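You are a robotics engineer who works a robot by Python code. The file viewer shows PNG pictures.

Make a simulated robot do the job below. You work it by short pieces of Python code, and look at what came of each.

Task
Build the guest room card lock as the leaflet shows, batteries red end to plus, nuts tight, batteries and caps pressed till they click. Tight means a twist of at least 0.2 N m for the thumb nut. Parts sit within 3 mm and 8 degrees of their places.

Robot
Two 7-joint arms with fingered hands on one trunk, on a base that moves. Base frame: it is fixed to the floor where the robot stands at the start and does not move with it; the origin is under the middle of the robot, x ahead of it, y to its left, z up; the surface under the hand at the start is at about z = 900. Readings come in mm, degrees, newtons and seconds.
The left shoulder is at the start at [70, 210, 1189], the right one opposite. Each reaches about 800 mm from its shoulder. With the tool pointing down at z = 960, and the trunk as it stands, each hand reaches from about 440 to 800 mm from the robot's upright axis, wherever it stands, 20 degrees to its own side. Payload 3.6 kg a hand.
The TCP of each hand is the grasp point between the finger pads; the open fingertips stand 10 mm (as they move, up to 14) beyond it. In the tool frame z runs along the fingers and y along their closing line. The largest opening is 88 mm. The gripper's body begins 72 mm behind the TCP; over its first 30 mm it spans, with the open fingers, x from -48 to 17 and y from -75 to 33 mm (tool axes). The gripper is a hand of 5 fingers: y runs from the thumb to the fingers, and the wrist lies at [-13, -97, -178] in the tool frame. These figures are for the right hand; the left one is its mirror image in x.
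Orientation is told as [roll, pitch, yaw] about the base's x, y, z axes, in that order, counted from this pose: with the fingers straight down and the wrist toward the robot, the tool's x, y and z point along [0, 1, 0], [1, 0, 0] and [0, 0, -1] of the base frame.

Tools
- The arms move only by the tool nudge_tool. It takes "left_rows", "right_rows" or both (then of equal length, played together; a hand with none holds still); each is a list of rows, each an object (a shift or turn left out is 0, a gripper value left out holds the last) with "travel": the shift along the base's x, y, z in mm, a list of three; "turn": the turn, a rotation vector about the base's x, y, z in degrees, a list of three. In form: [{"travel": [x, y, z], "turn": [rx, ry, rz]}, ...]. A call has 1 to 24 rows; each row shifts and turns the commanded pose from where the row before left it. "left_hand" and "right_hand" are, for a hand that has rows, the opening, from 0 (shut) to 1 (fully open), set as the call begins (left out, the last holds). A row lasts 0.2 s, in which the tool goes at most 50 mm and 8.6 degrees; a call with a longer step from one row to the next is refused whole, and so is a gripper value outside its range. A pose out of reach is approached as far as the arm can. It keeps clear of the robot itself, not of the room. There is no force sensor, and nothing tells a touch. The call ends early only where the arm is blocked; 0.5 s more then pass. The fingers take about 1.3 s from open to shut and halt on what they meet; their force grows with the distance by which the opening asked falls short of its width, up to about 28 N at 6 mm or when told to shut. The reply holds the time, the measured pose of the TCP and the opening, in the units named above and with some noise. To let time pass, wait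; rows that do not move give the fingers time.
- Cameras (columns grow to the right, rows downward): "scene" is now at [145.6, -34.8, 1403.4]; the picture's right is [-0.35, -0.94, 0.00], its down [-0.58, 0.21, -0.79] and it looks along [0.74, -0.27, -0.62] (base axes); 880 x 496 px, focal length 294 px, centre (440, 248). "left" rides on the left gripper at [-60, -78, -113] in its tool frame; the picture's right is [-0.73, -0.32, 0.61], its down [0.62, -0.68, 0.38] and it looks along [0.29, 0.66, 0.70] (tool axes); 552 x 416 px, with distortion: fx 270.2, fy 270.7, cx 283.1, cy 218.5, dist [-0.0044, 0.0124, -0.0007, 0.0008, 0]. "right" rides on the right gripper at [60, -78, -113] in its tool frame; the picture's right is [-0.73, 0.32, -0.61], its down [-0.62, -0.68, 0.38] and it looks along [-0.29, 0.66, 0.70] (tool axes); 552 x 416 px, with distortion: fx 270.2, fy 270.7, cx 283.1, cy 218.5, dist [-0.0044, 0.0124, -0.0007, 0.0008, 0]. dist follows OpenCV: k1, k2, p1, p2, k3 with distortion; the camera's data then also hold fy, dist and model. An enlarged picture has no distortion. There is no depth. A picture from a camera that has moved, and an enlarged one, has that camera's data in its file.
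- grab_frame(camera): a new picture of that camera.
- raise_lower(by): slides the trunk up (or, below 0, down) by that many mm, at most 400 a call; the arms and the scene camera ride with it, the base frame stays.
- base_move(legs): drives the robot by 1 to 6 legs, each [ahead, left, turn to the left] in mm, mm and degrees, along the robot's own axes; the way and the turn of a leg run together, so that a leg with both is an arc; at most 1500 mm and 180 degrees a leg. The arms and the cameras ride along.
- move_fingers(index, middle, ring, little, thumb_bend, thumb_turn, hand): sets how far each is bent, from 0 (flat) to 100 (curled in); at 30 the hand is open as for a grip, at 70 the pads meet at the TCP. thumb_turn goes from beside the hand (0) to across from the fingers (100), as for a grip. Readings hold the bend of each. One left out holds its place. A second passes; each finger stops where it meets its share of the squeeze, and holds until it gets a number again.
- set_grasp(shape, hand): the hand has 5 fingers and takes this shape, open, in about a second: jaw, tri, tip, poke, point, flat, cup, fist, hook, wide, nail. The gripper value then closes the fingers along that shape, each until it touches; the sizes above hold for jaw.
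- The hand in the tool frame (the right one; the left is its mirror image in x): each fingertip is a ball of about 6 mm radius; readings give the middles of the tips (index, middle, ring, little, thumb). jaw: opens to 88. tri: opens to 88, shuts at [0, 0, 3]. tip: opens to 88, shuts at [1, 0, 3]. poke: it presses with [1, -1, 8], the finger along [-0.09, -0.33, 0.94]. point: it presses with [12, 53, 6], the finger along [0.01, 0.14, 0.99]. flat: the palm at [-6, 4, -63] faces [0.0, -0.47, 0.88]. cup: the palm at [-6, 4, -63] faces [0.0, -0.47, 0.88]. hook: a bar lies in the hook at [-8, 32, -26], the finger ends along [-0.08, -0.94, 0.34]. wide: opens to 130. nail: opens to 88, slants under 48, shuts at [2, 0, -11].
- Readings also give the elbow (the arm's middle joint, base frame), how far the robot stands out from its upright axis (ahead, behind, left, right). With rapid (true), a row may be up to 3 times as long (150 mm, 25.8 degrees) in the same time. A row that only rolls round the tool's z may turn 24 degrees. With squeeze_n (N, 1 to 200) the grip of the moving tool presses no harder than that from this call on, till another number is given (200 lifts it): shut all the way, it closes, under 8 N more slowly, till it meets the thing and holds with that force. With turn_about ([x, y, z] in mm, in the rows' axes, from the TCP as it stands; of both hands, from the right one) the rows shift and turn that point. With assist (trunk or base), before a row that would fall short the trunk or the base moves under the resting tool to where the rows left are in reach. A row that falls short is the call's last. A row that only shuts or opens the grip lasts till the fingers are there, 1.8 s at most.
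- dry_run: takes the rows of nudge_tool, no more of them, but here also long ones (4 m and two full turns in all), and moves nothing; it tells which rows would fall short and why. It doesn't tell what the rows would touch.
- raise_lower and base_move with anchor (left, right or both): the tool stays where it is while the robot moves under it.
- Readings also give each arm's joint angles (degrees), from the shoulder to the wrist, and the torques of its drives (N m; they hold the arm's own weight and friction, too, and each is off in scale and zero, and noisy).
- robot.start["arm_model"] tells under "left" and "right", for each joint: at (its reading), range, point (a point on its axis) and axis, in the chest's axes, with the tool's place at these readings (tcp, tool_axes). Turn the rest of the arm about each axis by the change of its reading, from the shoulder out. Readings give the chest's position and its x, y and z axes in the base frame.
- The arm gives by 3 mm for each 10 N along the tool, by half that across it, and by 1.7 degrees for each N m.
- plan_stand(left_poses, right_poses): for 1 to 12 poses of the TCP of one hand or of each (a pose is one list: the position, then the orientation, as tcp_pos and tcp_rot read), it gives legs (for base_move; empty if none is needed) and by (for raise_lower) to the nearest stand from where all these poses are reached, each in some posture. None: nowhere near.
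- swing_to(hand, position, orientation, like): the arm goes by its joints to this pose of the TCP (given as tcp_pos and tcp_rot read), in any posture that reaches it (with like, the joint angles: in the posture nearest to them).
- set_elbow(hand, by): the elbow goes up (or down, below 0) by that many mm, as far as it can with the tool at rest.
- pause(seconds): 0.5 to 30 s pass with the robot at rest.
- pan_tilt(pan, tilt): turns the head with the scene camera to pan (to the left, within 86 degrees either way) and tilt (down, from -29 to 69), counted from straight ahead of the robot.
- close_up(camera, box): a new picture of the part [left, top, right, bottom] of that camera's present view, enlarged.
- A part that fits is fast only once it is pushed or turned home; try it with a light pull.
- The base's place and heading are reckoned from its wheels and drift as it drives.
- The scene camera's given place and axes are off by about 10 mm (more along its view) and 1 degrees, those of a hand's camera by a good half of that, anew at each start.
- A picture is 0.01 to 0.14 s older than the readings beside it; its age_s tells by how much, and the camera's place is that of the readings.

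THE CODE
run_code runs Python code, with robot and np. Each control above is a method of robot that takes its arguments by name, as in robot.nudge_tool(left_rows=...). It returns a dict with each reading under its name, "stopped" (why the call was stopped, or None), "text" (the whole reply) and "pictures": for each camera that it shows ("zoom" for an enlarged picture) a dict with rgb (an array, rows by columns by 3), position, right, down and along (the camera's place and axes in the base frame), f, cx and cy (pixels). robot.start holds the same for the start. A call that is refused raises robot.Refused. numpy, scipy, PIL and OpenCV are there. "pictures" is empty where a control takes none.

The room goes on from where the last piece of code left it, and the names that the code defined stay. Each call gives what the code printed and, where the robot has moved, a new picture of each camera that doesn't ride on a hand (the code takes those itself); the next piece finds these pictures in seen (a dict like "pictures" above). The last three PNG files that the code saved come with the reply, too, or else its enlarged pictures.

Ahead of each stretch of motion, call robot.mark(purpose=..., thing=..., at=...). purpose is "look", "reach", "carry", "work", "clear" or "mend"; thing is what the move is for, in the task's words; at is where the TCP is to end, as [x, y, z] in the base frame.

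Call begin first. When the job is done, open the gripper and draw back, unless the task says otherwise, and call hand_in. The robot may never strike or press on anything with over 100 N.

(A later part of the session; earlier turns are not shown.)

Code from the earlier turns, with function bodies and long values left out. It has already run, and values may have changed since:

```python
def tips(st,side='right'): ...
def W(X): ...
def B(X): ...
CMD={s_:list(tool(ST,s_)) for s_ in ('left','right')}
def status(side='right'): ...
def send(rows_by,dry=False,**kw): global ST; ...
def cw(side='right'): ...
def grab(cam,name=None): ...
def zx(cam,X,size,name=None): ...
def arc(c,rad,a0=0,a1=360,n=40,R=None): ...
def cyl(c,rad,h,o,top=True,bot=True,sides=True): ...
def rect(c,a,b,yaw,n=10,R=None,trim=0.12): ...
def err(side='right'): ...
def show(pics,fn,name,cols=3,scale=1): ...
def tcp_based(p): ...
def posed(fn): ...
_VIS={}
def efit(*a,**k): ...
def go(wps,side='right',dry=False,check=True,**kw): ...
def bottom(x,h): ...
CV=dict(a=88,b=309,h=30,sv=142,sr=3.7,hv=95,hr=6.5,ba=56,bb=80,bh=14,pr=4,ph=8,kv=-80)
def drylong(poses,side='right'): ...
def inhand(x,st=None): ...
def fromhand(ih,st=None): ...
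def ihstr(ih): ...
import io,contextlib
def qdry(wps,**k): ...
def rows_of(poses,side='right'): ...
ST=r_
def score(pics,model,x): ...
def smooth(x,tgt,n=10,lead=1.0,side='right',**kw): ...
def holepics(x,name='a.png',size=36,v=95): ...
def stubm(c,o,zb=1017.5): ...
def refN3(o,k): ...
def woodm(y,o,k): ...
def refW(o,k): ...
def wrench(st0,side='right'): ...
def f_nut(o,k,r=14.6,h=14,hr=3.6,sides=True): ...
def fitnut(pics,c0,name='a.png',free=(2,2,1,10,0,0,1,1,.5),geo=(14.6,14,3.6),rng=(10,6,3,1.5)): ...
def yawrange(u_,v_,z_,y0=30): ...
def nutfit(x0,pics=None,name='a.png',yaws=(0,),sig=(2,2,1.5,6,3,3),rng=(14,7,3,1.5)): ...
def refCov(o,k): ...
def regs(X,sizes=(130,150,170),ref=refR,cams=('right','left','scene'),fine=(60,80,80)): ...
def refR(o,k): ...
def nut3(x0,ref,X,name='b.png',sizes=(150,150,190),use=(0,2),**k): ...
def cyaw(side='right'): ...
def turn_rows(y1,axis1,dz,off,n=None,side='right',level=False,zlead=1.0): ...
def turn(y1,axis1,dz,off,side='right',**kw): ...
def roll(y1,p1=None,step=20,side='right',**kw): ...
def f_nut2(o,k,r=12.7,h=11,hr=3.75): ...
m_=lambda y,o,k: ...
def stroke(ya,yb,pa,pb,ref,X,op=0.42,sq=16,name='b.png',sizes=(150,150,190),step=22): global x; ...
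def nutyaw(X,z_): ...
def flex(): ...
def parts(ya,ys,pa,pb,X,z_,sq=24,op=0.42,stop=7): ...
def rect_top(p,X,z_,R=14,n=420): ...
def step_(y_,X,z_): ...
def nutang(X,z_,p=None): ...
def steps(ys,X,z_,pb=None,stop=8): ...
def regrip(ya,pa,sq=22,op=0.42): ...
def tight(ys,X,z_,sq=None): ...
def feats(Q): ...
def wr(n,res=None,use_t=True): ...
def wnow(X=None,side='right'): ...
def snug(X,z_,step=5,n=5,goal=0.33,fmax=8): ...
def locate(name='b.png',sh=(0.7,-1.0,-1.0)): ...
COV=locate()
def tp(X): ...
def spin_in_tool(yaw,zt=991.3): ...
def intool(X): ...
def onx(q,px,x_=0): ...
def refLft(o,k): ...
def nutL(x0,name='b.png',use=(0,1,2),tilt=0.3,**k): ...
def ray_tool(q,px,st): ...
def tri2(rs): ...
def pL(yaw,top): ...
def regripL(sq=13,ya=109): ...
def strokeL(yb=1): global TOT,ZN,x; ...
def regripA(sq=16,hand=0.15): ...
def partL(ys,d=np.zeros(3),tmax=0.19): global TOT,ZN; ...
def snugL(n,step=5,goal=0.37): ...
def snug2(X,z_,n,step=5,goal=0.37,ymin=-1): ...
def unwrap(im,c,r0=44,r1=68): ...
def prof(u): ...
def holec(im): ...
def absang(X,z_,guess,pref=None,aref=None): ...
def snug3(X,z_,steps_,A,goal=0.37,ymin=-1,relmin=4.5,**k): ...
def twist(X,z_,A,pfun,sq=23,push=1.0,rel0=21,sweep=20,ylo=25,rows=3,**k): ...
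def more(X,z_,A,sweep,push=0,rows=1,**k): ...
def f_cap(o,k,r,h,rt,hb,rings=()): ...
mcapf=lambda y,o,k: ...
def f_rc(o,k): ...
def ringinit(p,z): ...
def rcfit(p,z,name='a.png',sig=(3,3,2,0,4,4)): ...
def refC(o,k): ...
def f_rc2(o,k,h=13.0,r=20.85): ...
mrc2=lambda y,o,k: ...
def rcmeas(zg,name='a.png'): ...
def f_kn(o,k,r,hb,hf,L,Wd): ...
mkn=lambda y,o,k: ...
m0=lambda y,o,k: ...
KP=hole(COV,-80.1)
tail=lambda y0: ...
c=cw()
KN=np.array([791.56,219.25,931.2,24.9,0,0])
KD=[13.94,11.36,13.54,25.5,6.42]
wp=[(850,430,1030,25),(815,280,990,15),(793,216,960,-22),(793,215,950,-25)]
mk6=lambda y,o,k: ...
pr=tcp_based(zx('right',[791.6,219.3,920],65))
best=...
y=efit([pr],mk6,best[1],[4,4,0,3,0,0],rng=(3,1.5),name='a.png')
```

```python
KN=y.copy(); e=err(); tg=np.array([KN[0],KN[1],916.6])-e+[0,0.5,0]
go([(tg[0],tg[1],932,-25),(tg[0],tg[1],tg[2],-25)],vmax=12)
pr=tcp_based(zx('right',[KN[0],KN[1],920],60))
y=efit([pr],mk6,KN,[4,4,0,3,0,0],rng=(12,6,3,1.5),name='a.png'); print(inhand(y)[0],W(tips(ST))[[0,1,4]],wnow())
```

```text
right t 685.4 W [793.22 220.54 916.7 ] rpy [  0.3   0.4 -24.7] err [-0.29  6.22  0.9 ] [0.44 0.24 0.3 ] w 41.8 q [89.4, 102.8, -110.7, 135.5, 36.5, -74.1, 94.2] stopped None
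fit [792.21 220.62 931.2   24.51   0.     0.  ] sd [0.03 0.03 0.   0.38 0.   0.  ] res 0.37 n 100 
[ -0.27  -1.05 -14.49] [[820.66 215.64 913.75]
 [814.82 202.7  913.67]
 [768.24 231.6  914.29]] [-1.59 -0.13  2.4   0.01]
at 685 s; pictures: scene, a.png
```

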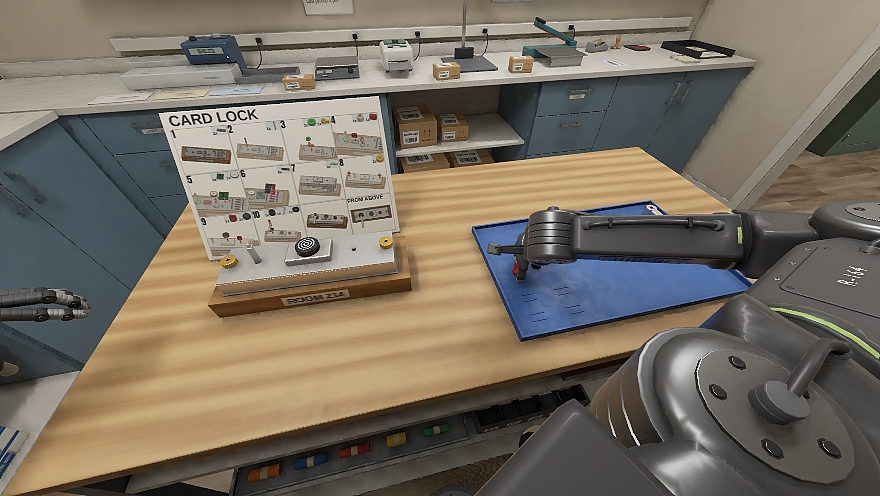

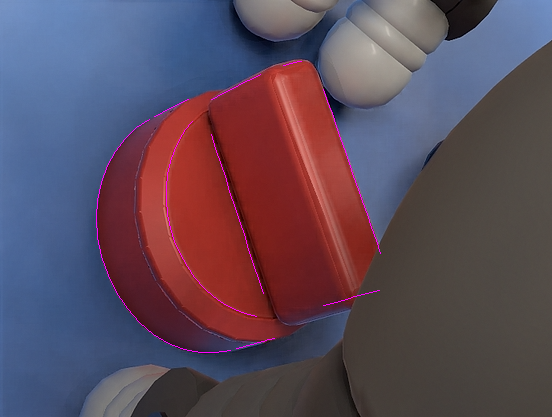

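```python
KN=y.copy(); c=cw(); go([(c[0]-0.4,c[1]+0.1,c[2])],hand=0.12,sq=14,hold=3)
def knfit(pics,x0,sig=(3,3,1.0,6,4,4),name='a.png',tries=((0,0,0),(1.5,0,0),(-1.5,0,0),(0,1.5,0),(0,-1.5,0),(0,0,6),(0,0,-6))):
    best=None
    for du,dv,da in tries:
        y=efit(pics,mk6,np.array(x0[:6])+[du,dv,0,da,0,0],sig,rng=(10,5,3),quiet=True); s=score(pics,mk6,y)
        if best is None or s>best[0]: best=(s,y)
    return efit(pics,mk6,best[1],sig,rng=(3,1.5),name=name)
pr=tcp_based(zx('right',[KN[0],KN[1],920],60)); y=knfit([pr],KN); print(ihstr(inhand(y)),ST['right_fingertips'],wnow())
```

```text
right t 687.1 W [791.84 221.27 916.8 ] rpy [  0.3   0.4 -24.7] err [-1.27  6.85  1.  ] [0.44 0.24 0.3 ] w 21.9 q [89.3, 102.9, -110.7, 135.7, 36.4, -74.1, 94.2] stopped None
fit [791.08 224.02 933.05  23.26 -10.83  -5.15] sd [0.16 0.24 0.31 0.45 0.29 0.29] res 0.26 n 72 
(array([  2.26,  -1.96, -16.23]), array([-11.52,  -5.67,  47.27])) [[8.4, 15.9, 3.0], [-8.5, 17.7, 3.2], [-20.6, -5.9, -52.2], [-29.9, -6.3, -57.0], [1.0, -16.1, 1.3]] [-0.04  0.02 -0.37  0.01]
at 687 s; pictures: scene, a.png
```

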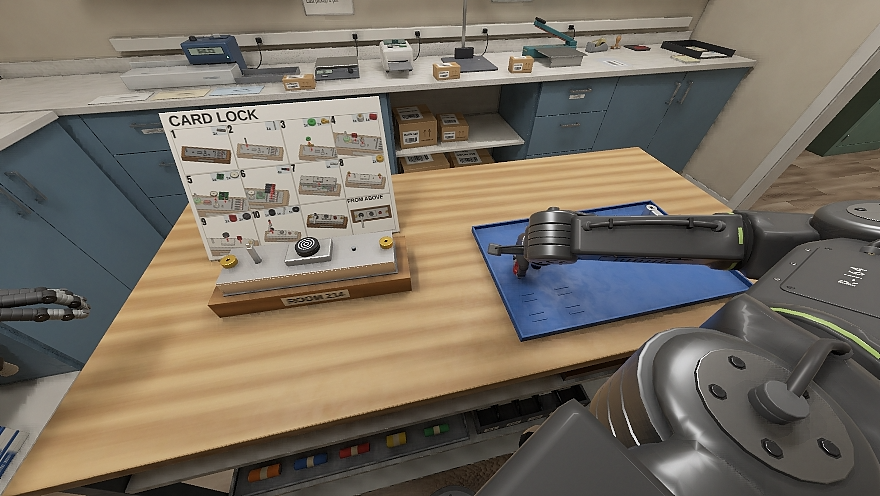

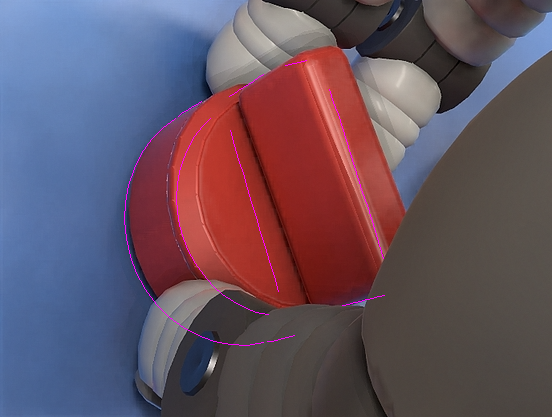

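```python
res=[]
for du in (-2,0,2):
  for dv in (-5,-3,-1):
    for da in (0,7):
      for dz in (0,2):
        y=efit([pr],mk6,KN+[du,dv,dz,da,0,0],(3,3,1.5,6,5,5),rng=(8,4,2),quiet=True); res.append((score([pr],mk6,y),y))
res.sort(key=lambda t:-t[0])
for s,y in res[:6]: print(round(s,2),y)
y=efit([pr],mk6,res[0][1],(3,3,1.5,6,5,5),rng=(3,1.5),name='a.png'); print(ihstr(inhand(y)))
zx('scene',[KN[0],KN[1],920],70,'b.png'); zx('left',[KN[0],KN[1],920],90,'c.png');
```

```text
4.17 [793.29 221.35 934.76  23.76  -2.24   1.73]
4.16 [793.33 221.31 934.69  23.48  -2.23   1.84]
3.84 [793.32 221.02 934.37  24.37  -2.23   1.08]
3.32 [792.13 221.13 935.05  26.35  -1.24  -1.22]
2.97 [792.31 220.84 934.74  27.38  -0.51  -0.25]
2.7 [793.2  220.31 933.63  27.9   -2.19  -0.97]
fit [793.26 221.38 934.8   23.75  -2.27   1.73] sd [0.15 0.2  0.26 0.45 0.3  0.3 ] res 0.25 n 88 
(array([  0.78,   1.12, -18.01]), array([-2.8 ,  1.51, 48.45]))
at 687 s; pictures: a.png, b.png, c.png
```

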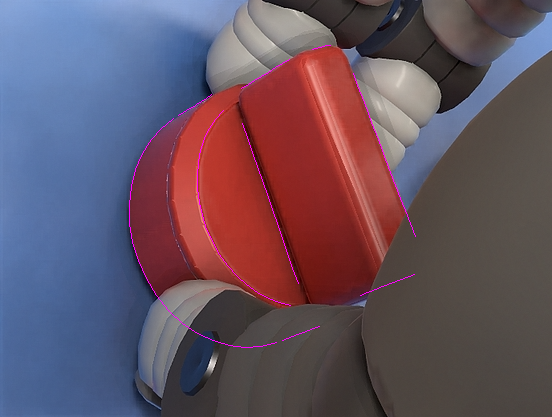

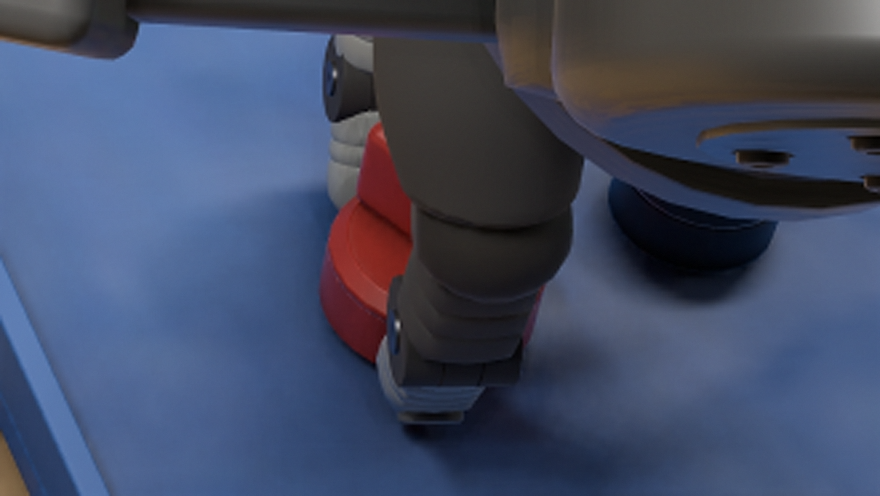

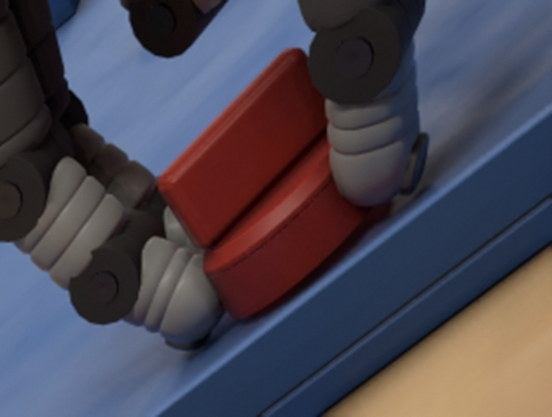

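```python
yy=y.copy(); go([tuple(cw())],hand=0.12,sq=6,hold=2)
def knfit(pics,x0,sig=(3,3,1.5,6,5,5),name='a.png',dus=(-1.5,1.5),dvs=(-1.5,1.5),das=(0,),dzs=(0,-2,-3.5)):
    res=[]
    for du in dus:
      for dv in dvs:
        for da in das:
          for dz in dzs:
            y=efit(pics,mk6,np.array(x0[:6])+[du,dv,dz,da,0,0],sig,rng=(8,4,2),quiet=True); res.append((score(pics,mk6,y),y))
    res.sort(key=lambda t:-t[0]); print('scores',[round(r_[0],2) for r_ in res[:4]])
    return efit(pics,mk6,res[0][1],sig,rng=(3,1.5),name=name)
pr=tcp_based(zx('right',[KN[0],KN[1],920],60)); y=knfit([pr],yy,dus=(-1.5,0,1.5),dvs=(-1.5,0,1.5)); print(ihstr(inhand(y)),ST['right_fingertips'],wnow())
zx('left',[KN[0],KN[1],920],90,'c.png');
```

```text
right t 688.2 W [791.84 221.27 916.8 ] rpy [  0.3   0.4 -24.7] err [-1.27  6.85  1.  ] [0.44 0.24 0.3 ] w 23.0 q [89.3, 102.9, -110.7, 135.7, 36.4, -74.1, 94.2] stopped None
scores [np.float64(4.0), np.float64(3.98), np.float64(3.98), np.float64(3.98)]
fit [792.28 221.24 934.67  23.68  -1.09   0.76] sd [0.15 0.22 0.28 0.42 0.32 0.3 ] res 0.26 n 87 
(array([  0.25,   0.28, -17.87]), array([-1.59,  0.52, 48.37])) [[6.9, 17.8, 2.6], [-8.5, 17.7, 3.2], [-21.2, -3.5, -54.9], [-31.6, -5.0, -59.2], [0.4, -17.2, 1.9]] [-0.12 -0.11  0.3  -0.02]
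at 688 s; pictures: scene, a.png, c.png
```

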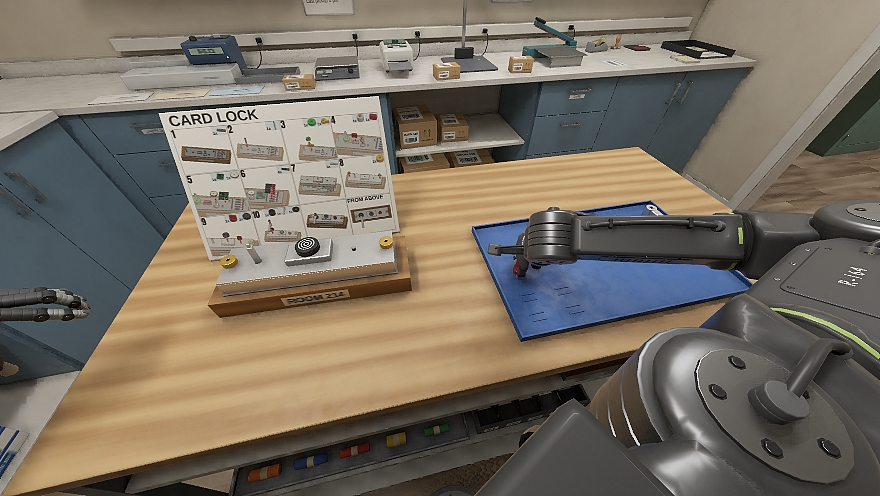

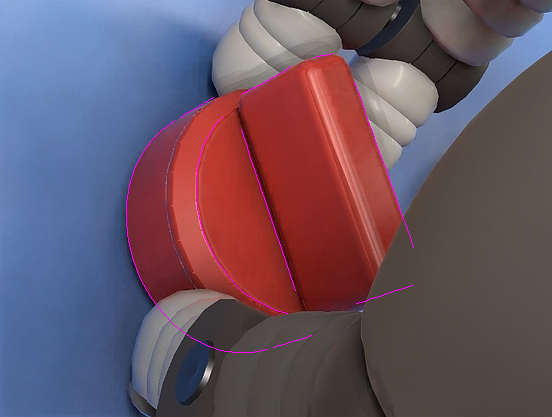

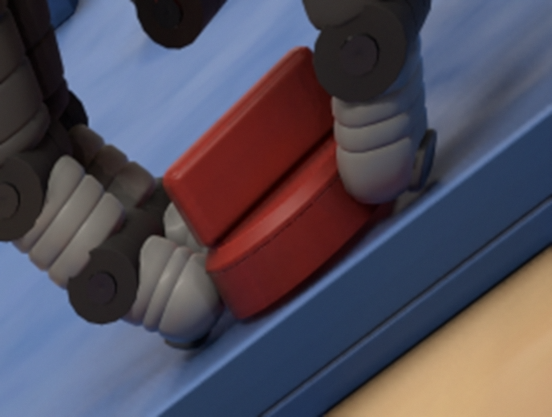

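```python
robot.mark(purpose='mend',thing='red knob',at=B(cw()).tolist())
go([tuple(cw())],hand=0.38,quiet=True)
pr=tcp_based(zx('right',[KN[0],KN[1],920],60)); y=knfit([pr],KN,dzs=(0,),name='b.png'); print(ihstr(inhand(y)),ST['right_fingertips'])
yy=y.copy(); go([tuple(cw())],hand=0.12,sq=6,hold=2)
pr=tcp_based(zx('right',[KN[0],KN[1],920],60)); y=knfit([pr],yy,dzs=(0,2)); print(ihstr(inhand(y)),ST['right_fingertips'],wnow())
zx('left',[KN[0],KN[1],920],90,'c.png');
```

```text
scores [np.float64(5.16), np.float64(2.81), np.float64(2.32), np.float64(1.61)]
fit [792.48 220.84 932.62  23.91  -1.43   0.13] sd [0.13 0.19 0.24 0.4  0.29 0.27] res 0.25 n 105 
(array([ -0.03,   0.65, -15.83]), array([-1.92, -0.13, 48.6 ])) [[7.9, 22.4, 3.0], [-7.1, 21.8, 3.2], [-21.3, -5.7, -46.8], [-29.6, -7.2, -53.2], [0.6, -23.7, 2.8]]
right t 691.3 W [791.84 221.27 916.8 ] rpy [  0.3   0.4 -24.7] err [-1.27  6.85  1.  ] [0.44 0.24 0.3 ] w 24.3 q [89.3, 102.9, -110.7, 135.7, 36.4, -74.1, 94.2] stopped None
scores [np.float64(3.41), np.float64(3.14), np.float64(3.06), np.float64(2.41)]
fit [791.7  222.53 935.05  22.47  -3.1    0.61] sd [0.16 0.23 0.3  0.39 0.34 0.3 ] res 0.26 n 86 
(array([  1.18,  -0.79, -18.24]), array([-3.65,  0.31, 47.16])) [[7.7, 16.7, 3.0], [-7.4, 17.4, 3.4], [-19.7, -6.0, -52.9], [-30.2, -5.9, -55.8], [0.0, -17.6, 2.5]] [ 0.03  0.01 -0.73  0.03]
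at 691 s; pictures: scene, b.png, a.png, c.png
```

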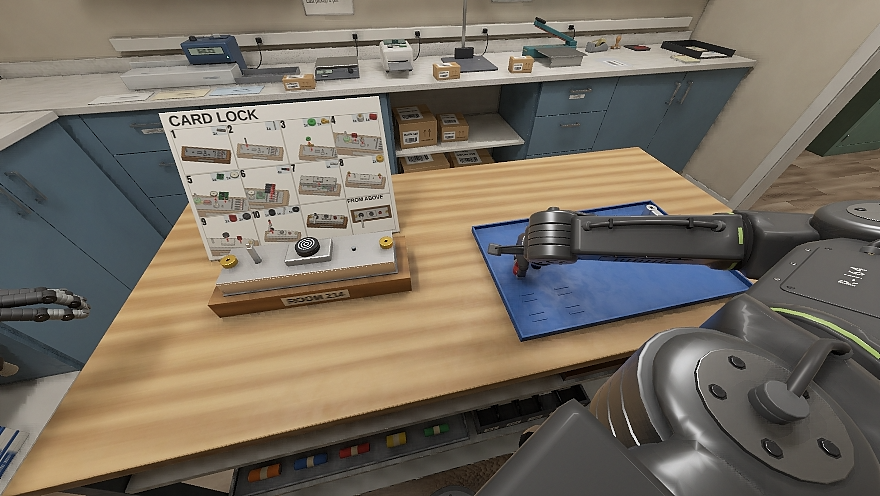

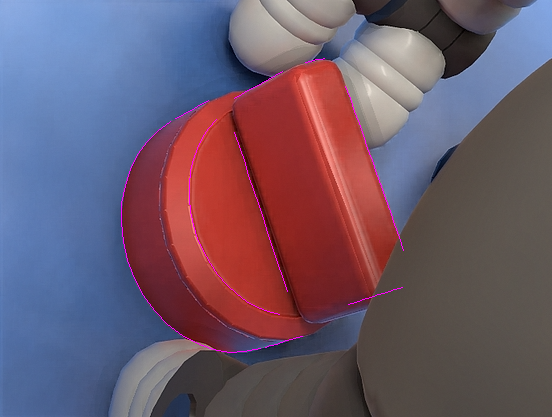

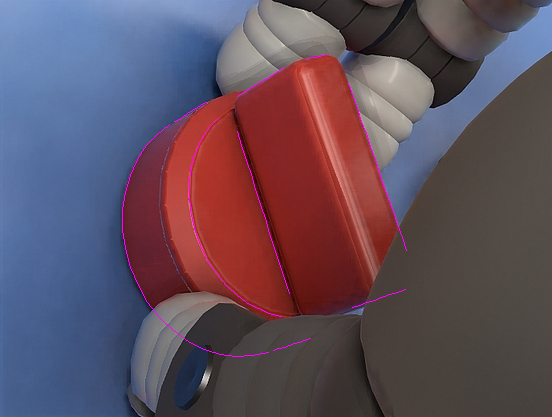

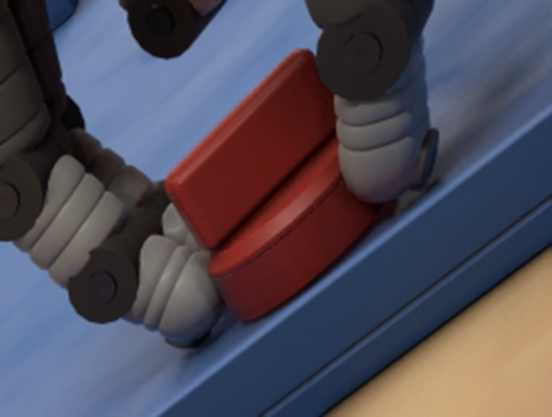

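```python
c=cw(); yp=-25+ (87-23.5)
robot.mark(purpose='carry',thing='red knob',at=B([KP[0],KP[1],989]).tolist())
wp=[(c[0],c[1],945,-25),(820,300,1000,15),(845,420,1025,30),(863,520,1025,yp),(864.3,539.5,1018,yp)]
print(qdry(wp))
go([tuple(c)],hand=0.12,sq=12,quiet=True)
IH=inhand([792.2,221.2,931.7,23.5,0,0])
go(wp)
x=fromhand(IH); print(x)
P3=regs([KP[0],KP[1],1015],sizes=(200,200,240),ref=refC,fine=(70,80,80))
show([p['_wide'] for p in P3],refC,'b.png')
show(P3,lambda o,k:mk6(x,o,k),'a.png')
```

```text
(True, '14 rows: every row is in reach\n')
right t 695.5 W [ 861.74  544.94 1017.  ] rpy [ 0.1  0.2 38.7] err [-2.56  5.44 -1.  ] [-0.05  0.22  0.2 ] w 22.4 q [98.8, 53.9, -99.2, 112.2, 65.8, -60.5, 51.6] stopped None
[ 861.89  545.24 1031.9    86.9    -0.03   -0.28]
right shift [-0.  -0.5  1. ]; left shift [ 3.3 -6.6 -1.9]; scene shift [ 0.6 -1.1 -1. ];
at 695 s; pictures: scene, b.png, a.png
```

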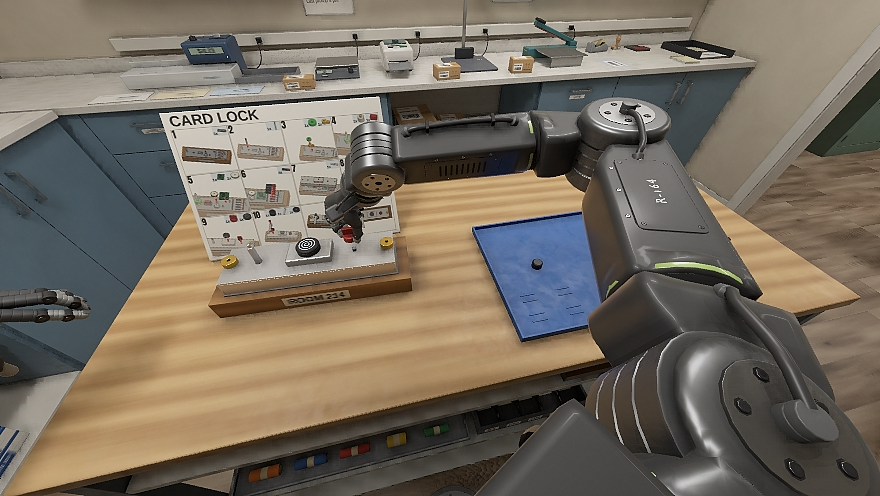

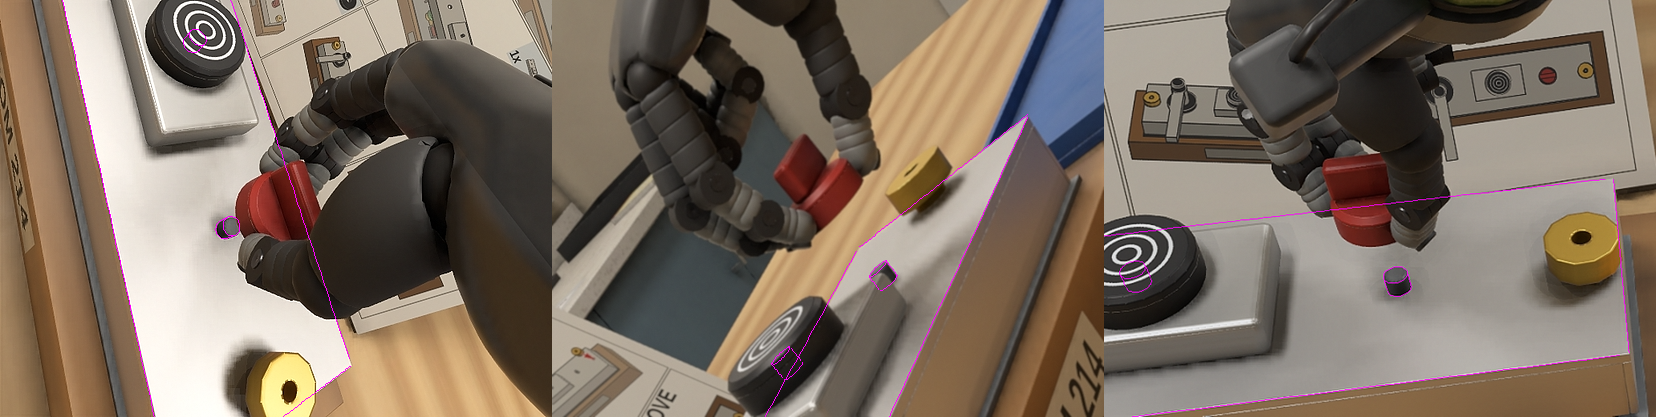

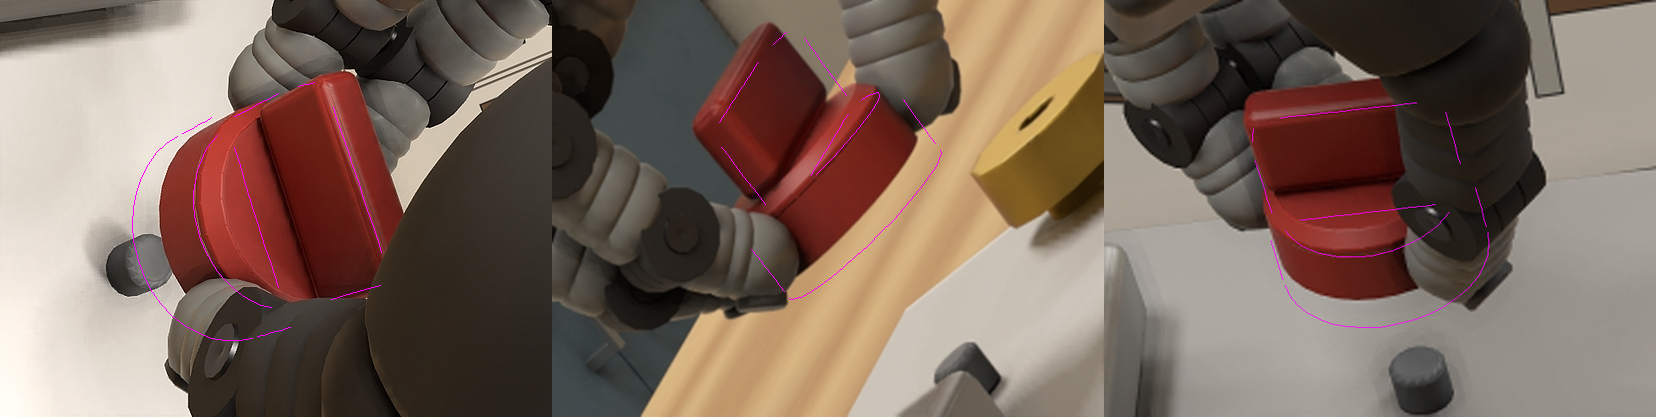

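```python
def refK(o,k):
    _VIS.clear()
    return posed(lambda o,k:rect([0,0,0],CV['a'],CV['b'],0,n=80,trim=.01)+([] if k==1 else cyl([0,-80.1,6.3],3.96,6.3,o))+[arc([0,95,0],6.3)])(COV,o,k)+[arc([867.95,625.47,1007.8],r_+s_*0.585,n=30) for r_ in (8.73,13.56) for s_ in (-1,1)]
P3=regs([KP[0],KP[1],1015],sizes=(220,220,240),ref=refK,fine=(70,80,80))
y=knfit(P3,x+[0,0,4,0,0,0],dus=(-1,1),dvs=(0,),dzs=(-1,1)); print(ihstr(inhand(y)),ST['right_fingertips'])
print('bottom',bottom(y,24.9),'tips',W(tips(ST))[[0,1,4]])
```

```text
right shift [-0.  -0.4  1.4]; left shift [ 2.1 -4.  -1.3]; scene shift [ 0.4 -1.1 -0.6]; 
scores [np.float64(4.02), np.float64(3.84), np.float64(3.03), np.float64(2.39)]
fit [ 864.04  545.38 1035.24   86.73   -0.64    0.42] sd [0.05 0.03 0.03 0.23 0.13 0.21] res 0.37 n 245 
(array([ -1.06,   2.  , -18.25]), array([-0.1 ,  0.64, 48.03])) [[7.9, 16.0, 2.2], [-7.7, 16.9, 2.5], [-21.4, -4.4, -54.9], [-31.9, -3.9, -59.6], [-0.8, -16.0, 2.9]]
bottom [ 863.86  545.1  1010.34] tips [[ 869.28  561.11 1014.76]
 [ 879.74  549.5  1014.43]
 [ 849.75  534.31 1014.15]]
at 695 s; pictures: a.png
```

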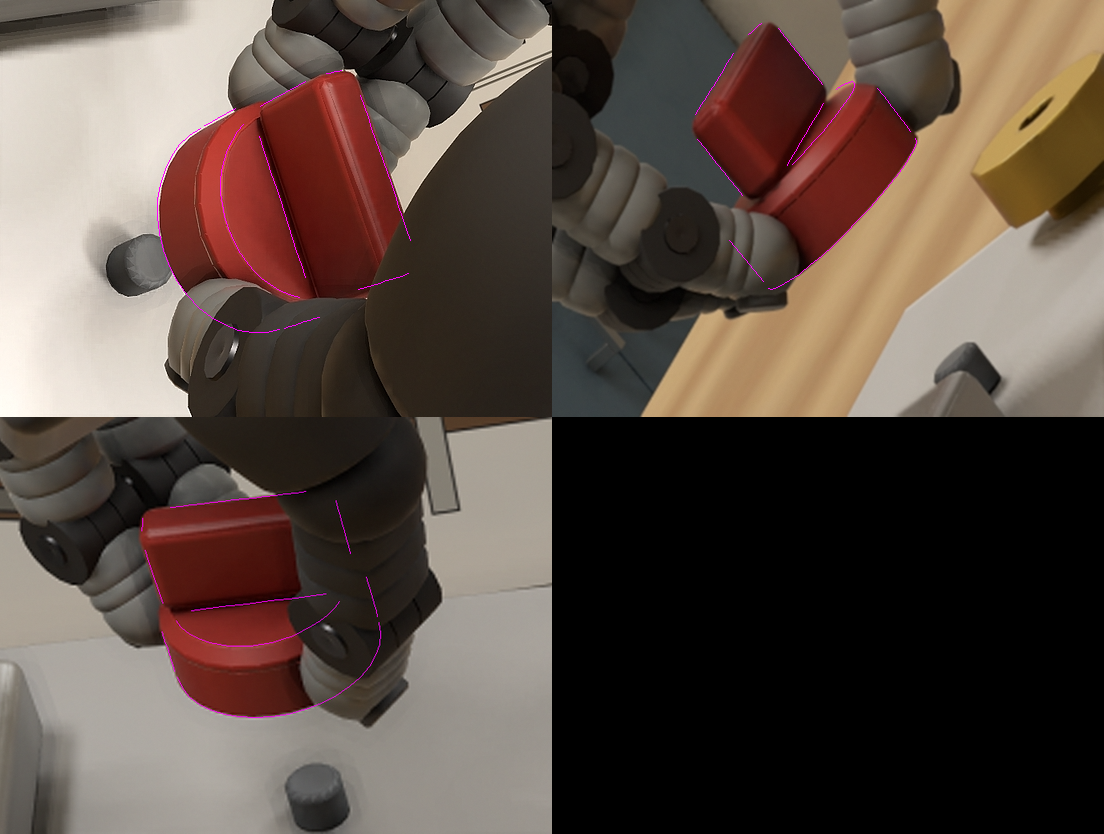

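```python
def knmeas(x0,name='a.png'):
    with contextlib.redirect_stdout(io.StringIO()):
        P3=regs([KP[0],KP[1],x0[2]-14],sizes=(220,220,240),ref=refK,fine=(70,80,80))
    y=knfit(P3,x0,dus=(-1,1),dvs=(0,),dzs=(-1,1),name=name)
    print(ihstr(inhand(y)),'bottom',(bottom(y,24.9)-KP).round(2),'F',wnow(),[ST['right_fingertips'][i] for i in (0,1,4)]); return y
tg=[KP[0],KP[1]+0.4,984.4+24.9+1.2,86.9,0,0]
smooth(y,tg,n=6,lead=0.8); y=knmeas(tg)
```

```text
right t 697.0 W [862.96 546.78 994.1 ] rpy [ 0.4 -0.2 38.6] err [-1.01  6.37  0.86] [-0.2   0.51 -0.06] w 22.4 q [95.7, 53.9, -100.0, 112.0, 62.0, -58.0, 53.3] stopped None
scores [np.float64(3.99), np.float64(2.98), np.float64(2.9), np.float64(2.33)]
fit [ 864.59  546.64 1011.52   86.39   -0.63    0.57] sd [0.05 0.03 0.03 0.21 0.13 0.18] res 0.27 n 249 
(array([ -1.  ,   1.25, -17.43]), array([-0.07,  1.2 , 47.78])) bottom [0.76 0.67 8.53] F [-0.66 -1.04  0.59  0.03] [[7.9, 16.0, 2.2], [-7.7, 16.9, 2.5], [-0.8, -16.0, 2.9]]
at 697 s; pictures: scene, a.png
```

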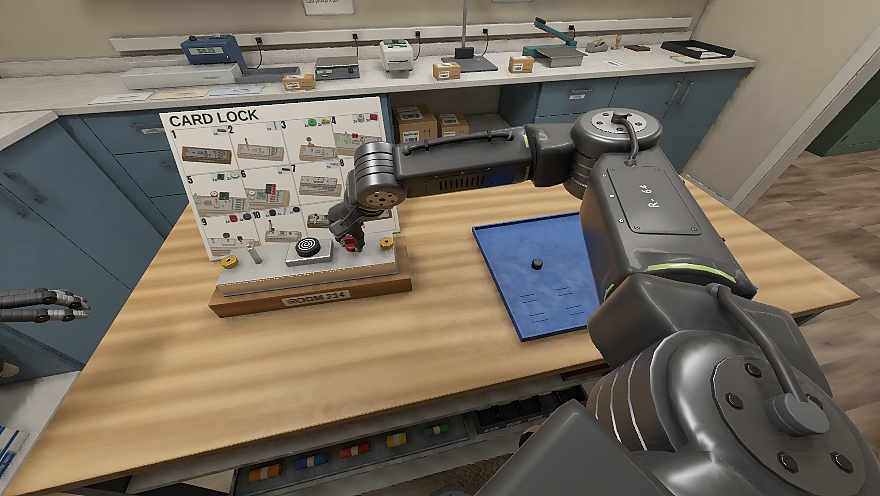

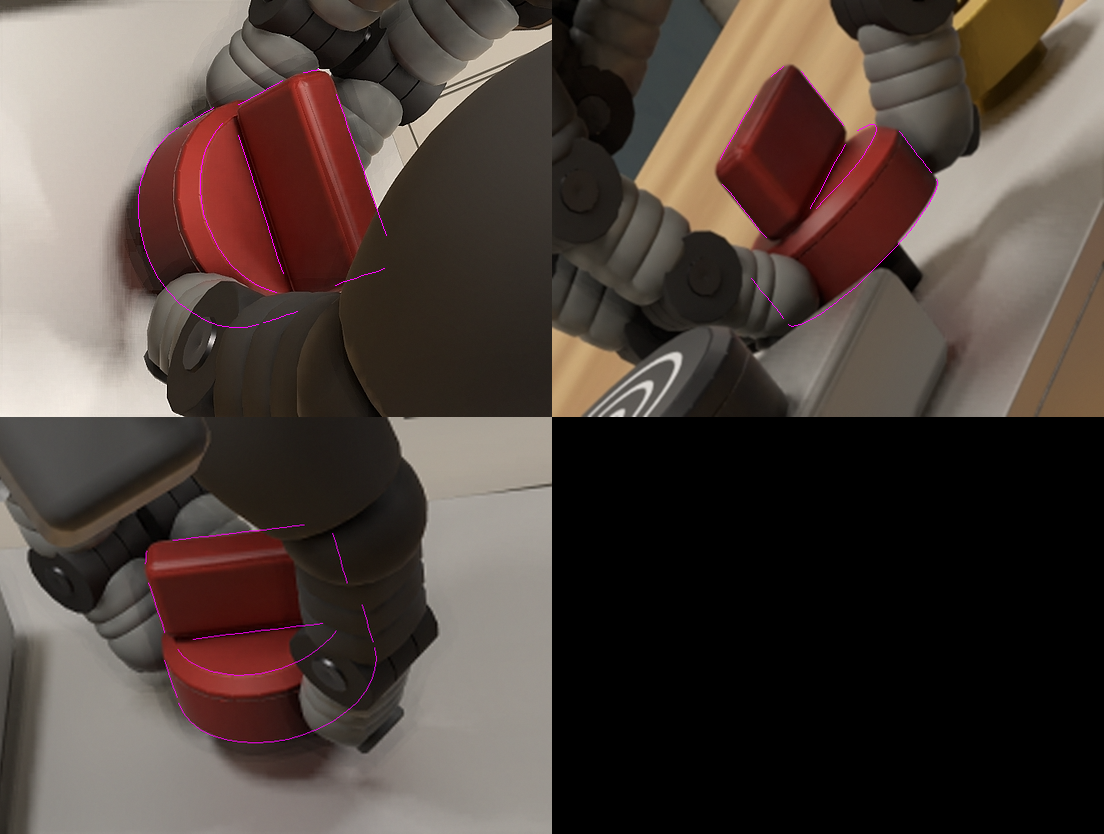

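```python
c=cw(); R_=CMD['right'][1]
send({'right':rows_of([(c[0]-0.6,c[1]-0.4,c[2]-0.7,R_),(c[0]-0.75,c[1]-0.55,c[2]-2.0,R_),(c[0]-0.75,c[1]-0.55,c[2]-4.0,R_),(c[0]-0.75,c[1]-0.55,c[2]-5.5,R_)])}); status()
y=knmeas(y+[-.7,-.6,-5.5,0,0,0])
```

```text
right t 698.3 W [861.87 544.87 987.7 ] rpy [ 0.4 -0.2 38.6] err [-1.35  5.01 -0.04] [-0.2   0.51 -0.06] w 22.6 q [94.9, 54.1, -100.2, 112.2, 61.0, -57.5, 53.7] stopped None
scores [np.float64(4.1), np.float64(3.75), np.float64(3.41), np.float64(2.46)]
fit [ 864.44  545.56 1005.25   86.29   -0.52    1.01] sd [0.05 0.03 0.04 0.21 0.14 0.2 ] res 0.3 n 247 
(array([ -0.94,   2.5 , -17.55]), array([ 0.38,  1.31, 47.69])) bottom [ 0.42 -0.36  2.25] F [-0.6  -1.1   1.11  0.07] [[7.9, 16.0, 2.2], [-7.7, 16.9, 2.5], [-0.8, -16.0, 2.9]]
at 698 s; pictures: scene, a.png
```

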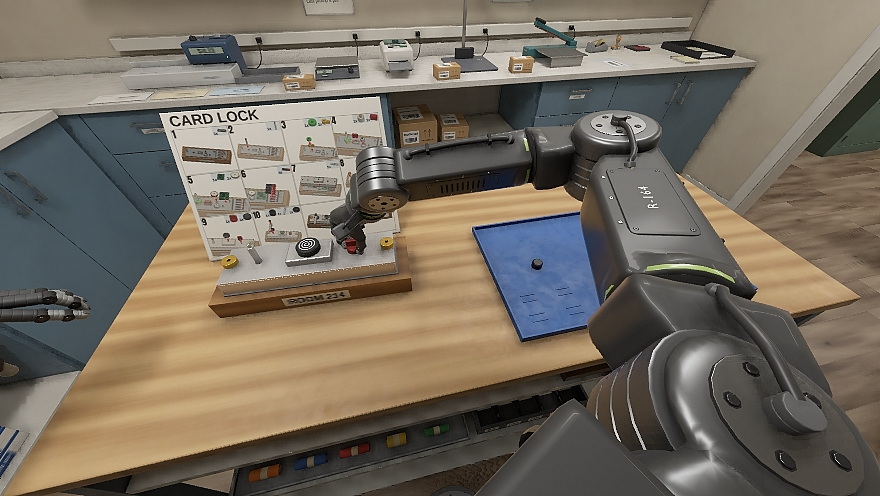

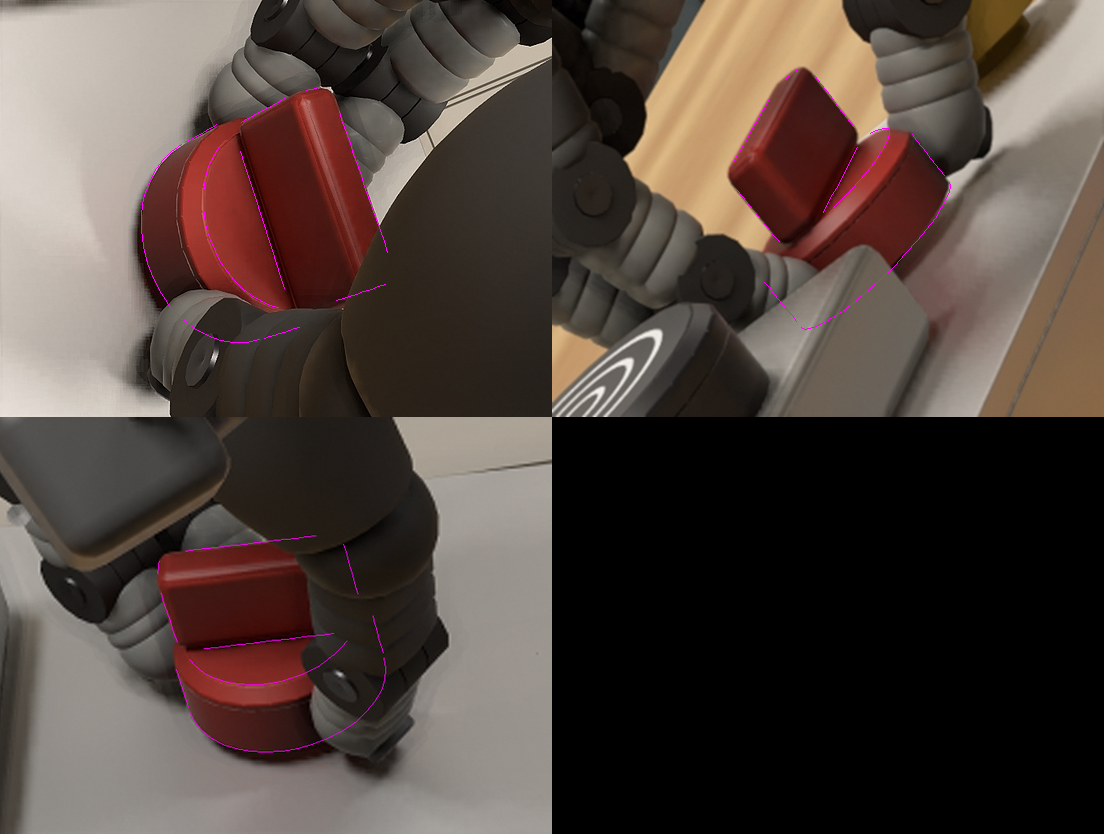

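```python
c=cw(); robot.mark(purpose='work',thing='red knob',at=B(c-[0,0,6]).tolist())
go([(c[0]-0.2,c[1]+0.3,c[2]-6.0)],n=3)
y=knmeas(y+[-.4,0,-1.5,0,0,0])
```

```text
right t 699.1 W [861.65 546.27 986.6 ] rpy [ 0.4 -0.4 38.7] err [-1.37  6.11  4.86] [-0.08  0.35  0.04] w 22.4 q [94.6, 54.0, -100.1, 112.1, 60.7, -57.3, 53.8] stopped None
scores [np.float64(3.81), np.float64(3.62), np.float64(3.45), np.float64(2.61)]
fit [ 864.6   545.76 1003.63   86.49   -0.93    1.15] sd [0.05 0.04 0.03 0.21 0.14 0.23] res 0.34 n 228 
(array([ -2.12,   2.11, -17.03]), array([ 0.4 ,  1.94, 47.78])) bottom [ 0.52 -0.34  0.64] F [ 0.84 -1.66 13.57 -0.05] [[7.1, 15.3, 3.0], [-7.7, 16.9, 2.5], [-0.8, -16.0, 2.9]]
at 699 s; pictures: scene, a.png
```

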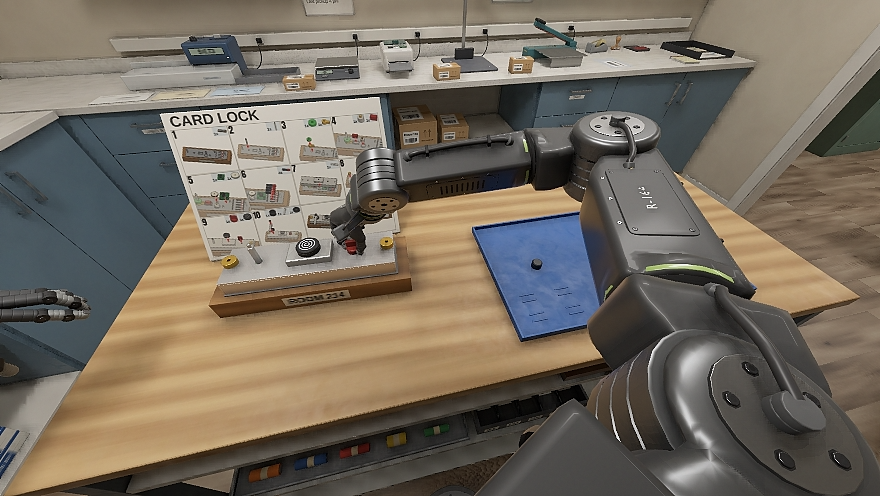

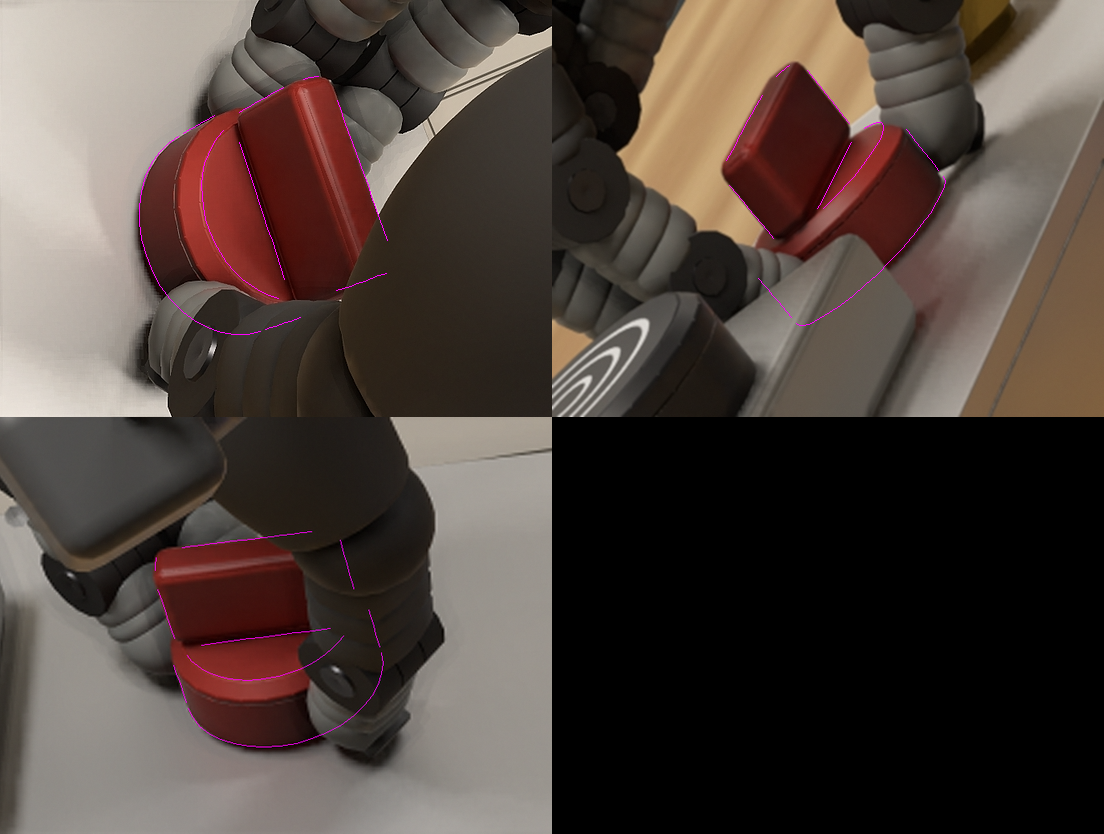

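```python
c=cw(); go([(c[0],c[1],c[2]+7.6)],n=3)
y=knmeas(y+[0,0,1,0,0,0])
```

```text
right t 700.3 W [861.71 546.08 990.8 ] rpy [ 0.5 -0.1 38.7] err [-1.32  5.92  1.46] [-0.19  0.65  0.04] w 21.8 q [94.9, 53.9, -99.8, 112.1, 61.2, -57.8, 53.6] stopped None
scores [np.float64(3.94), np.float64(2.79), np.float64(2.7), np.float64(2.44)]
fit [ 864.29  546.21 1006.95   86.13   -0.97    0.71] sd [0.04 0.03 0.03 0.19 0.13 0.18] res 0.26 n 244 
(array([ -1.37,   2.12, -16.16]), array([-0.24,  1.53, 47.43])) bottom [0.4  0.09 3.95] F [ 1.27  1.11 -1.84 -0.03] [[7.1, 15.3, 3.0], [-7.7, 16.9, 2.5], [-0.8, -16.0, 2.9]]
at 700 s; pictures: scene, a.png
```

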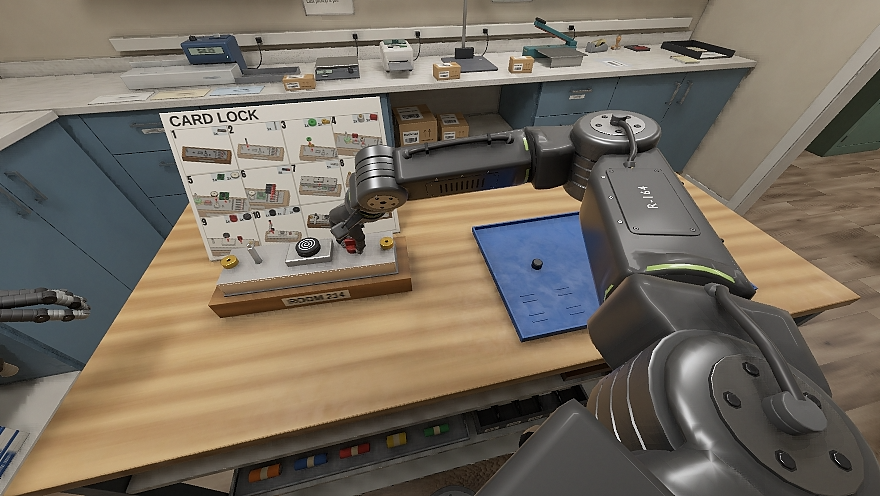

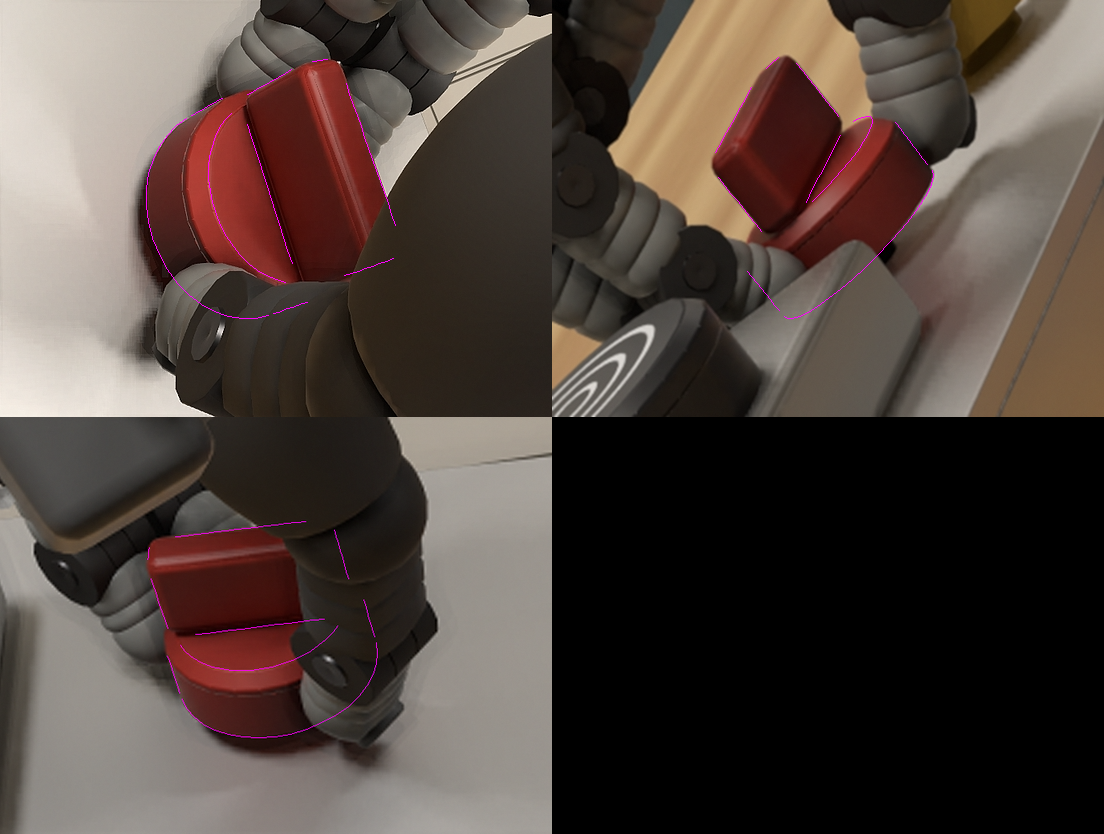

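```python
c=cw(); robot.mark(purpose='mend',thing='red knob',at=B(c-[0,0,1]).tolist())
go([(c[0],c[1],c[2]-1.2)],hand=0.36)
y=knmeas(np.r_[KP[:2],1003.5,86.2,0,0],name='b.png')
```

```text
right t 701.2 W [862.4  547.23 989.7 ] rpy [ 0.5 -0.1 38.7] err [-0.62  7.07  1.56] [-0.19  0.65  0.04] w 27.5 q [94.8, 54.0, -99.8, 112.2, 61.1, -57.8, 53.6] stopped None
scores [np.float64(3.84), np.float64(3.67), np.float64(3.47), np.float64(2.77)]
fit [ 863.98  546.02 1003.87   88.92   -0.05   -1.42] sd [0.07 0.03 0.04 0.4  0.13 0.23] res 0.4 n 229 
(array([ -1.81,   0.5 , -14.18]), array([-1.77, -0.29, 50.22])) bottom [1.02 0.3  0.88] F [ 0.09  0.2  -0.6   0.02] [[6.9, 19.6, 2.3], [-8.9, 20.2, 4.3], [-1.1, -19.6, 2.5]]
at 701 s; pictures: scene, b.png
```

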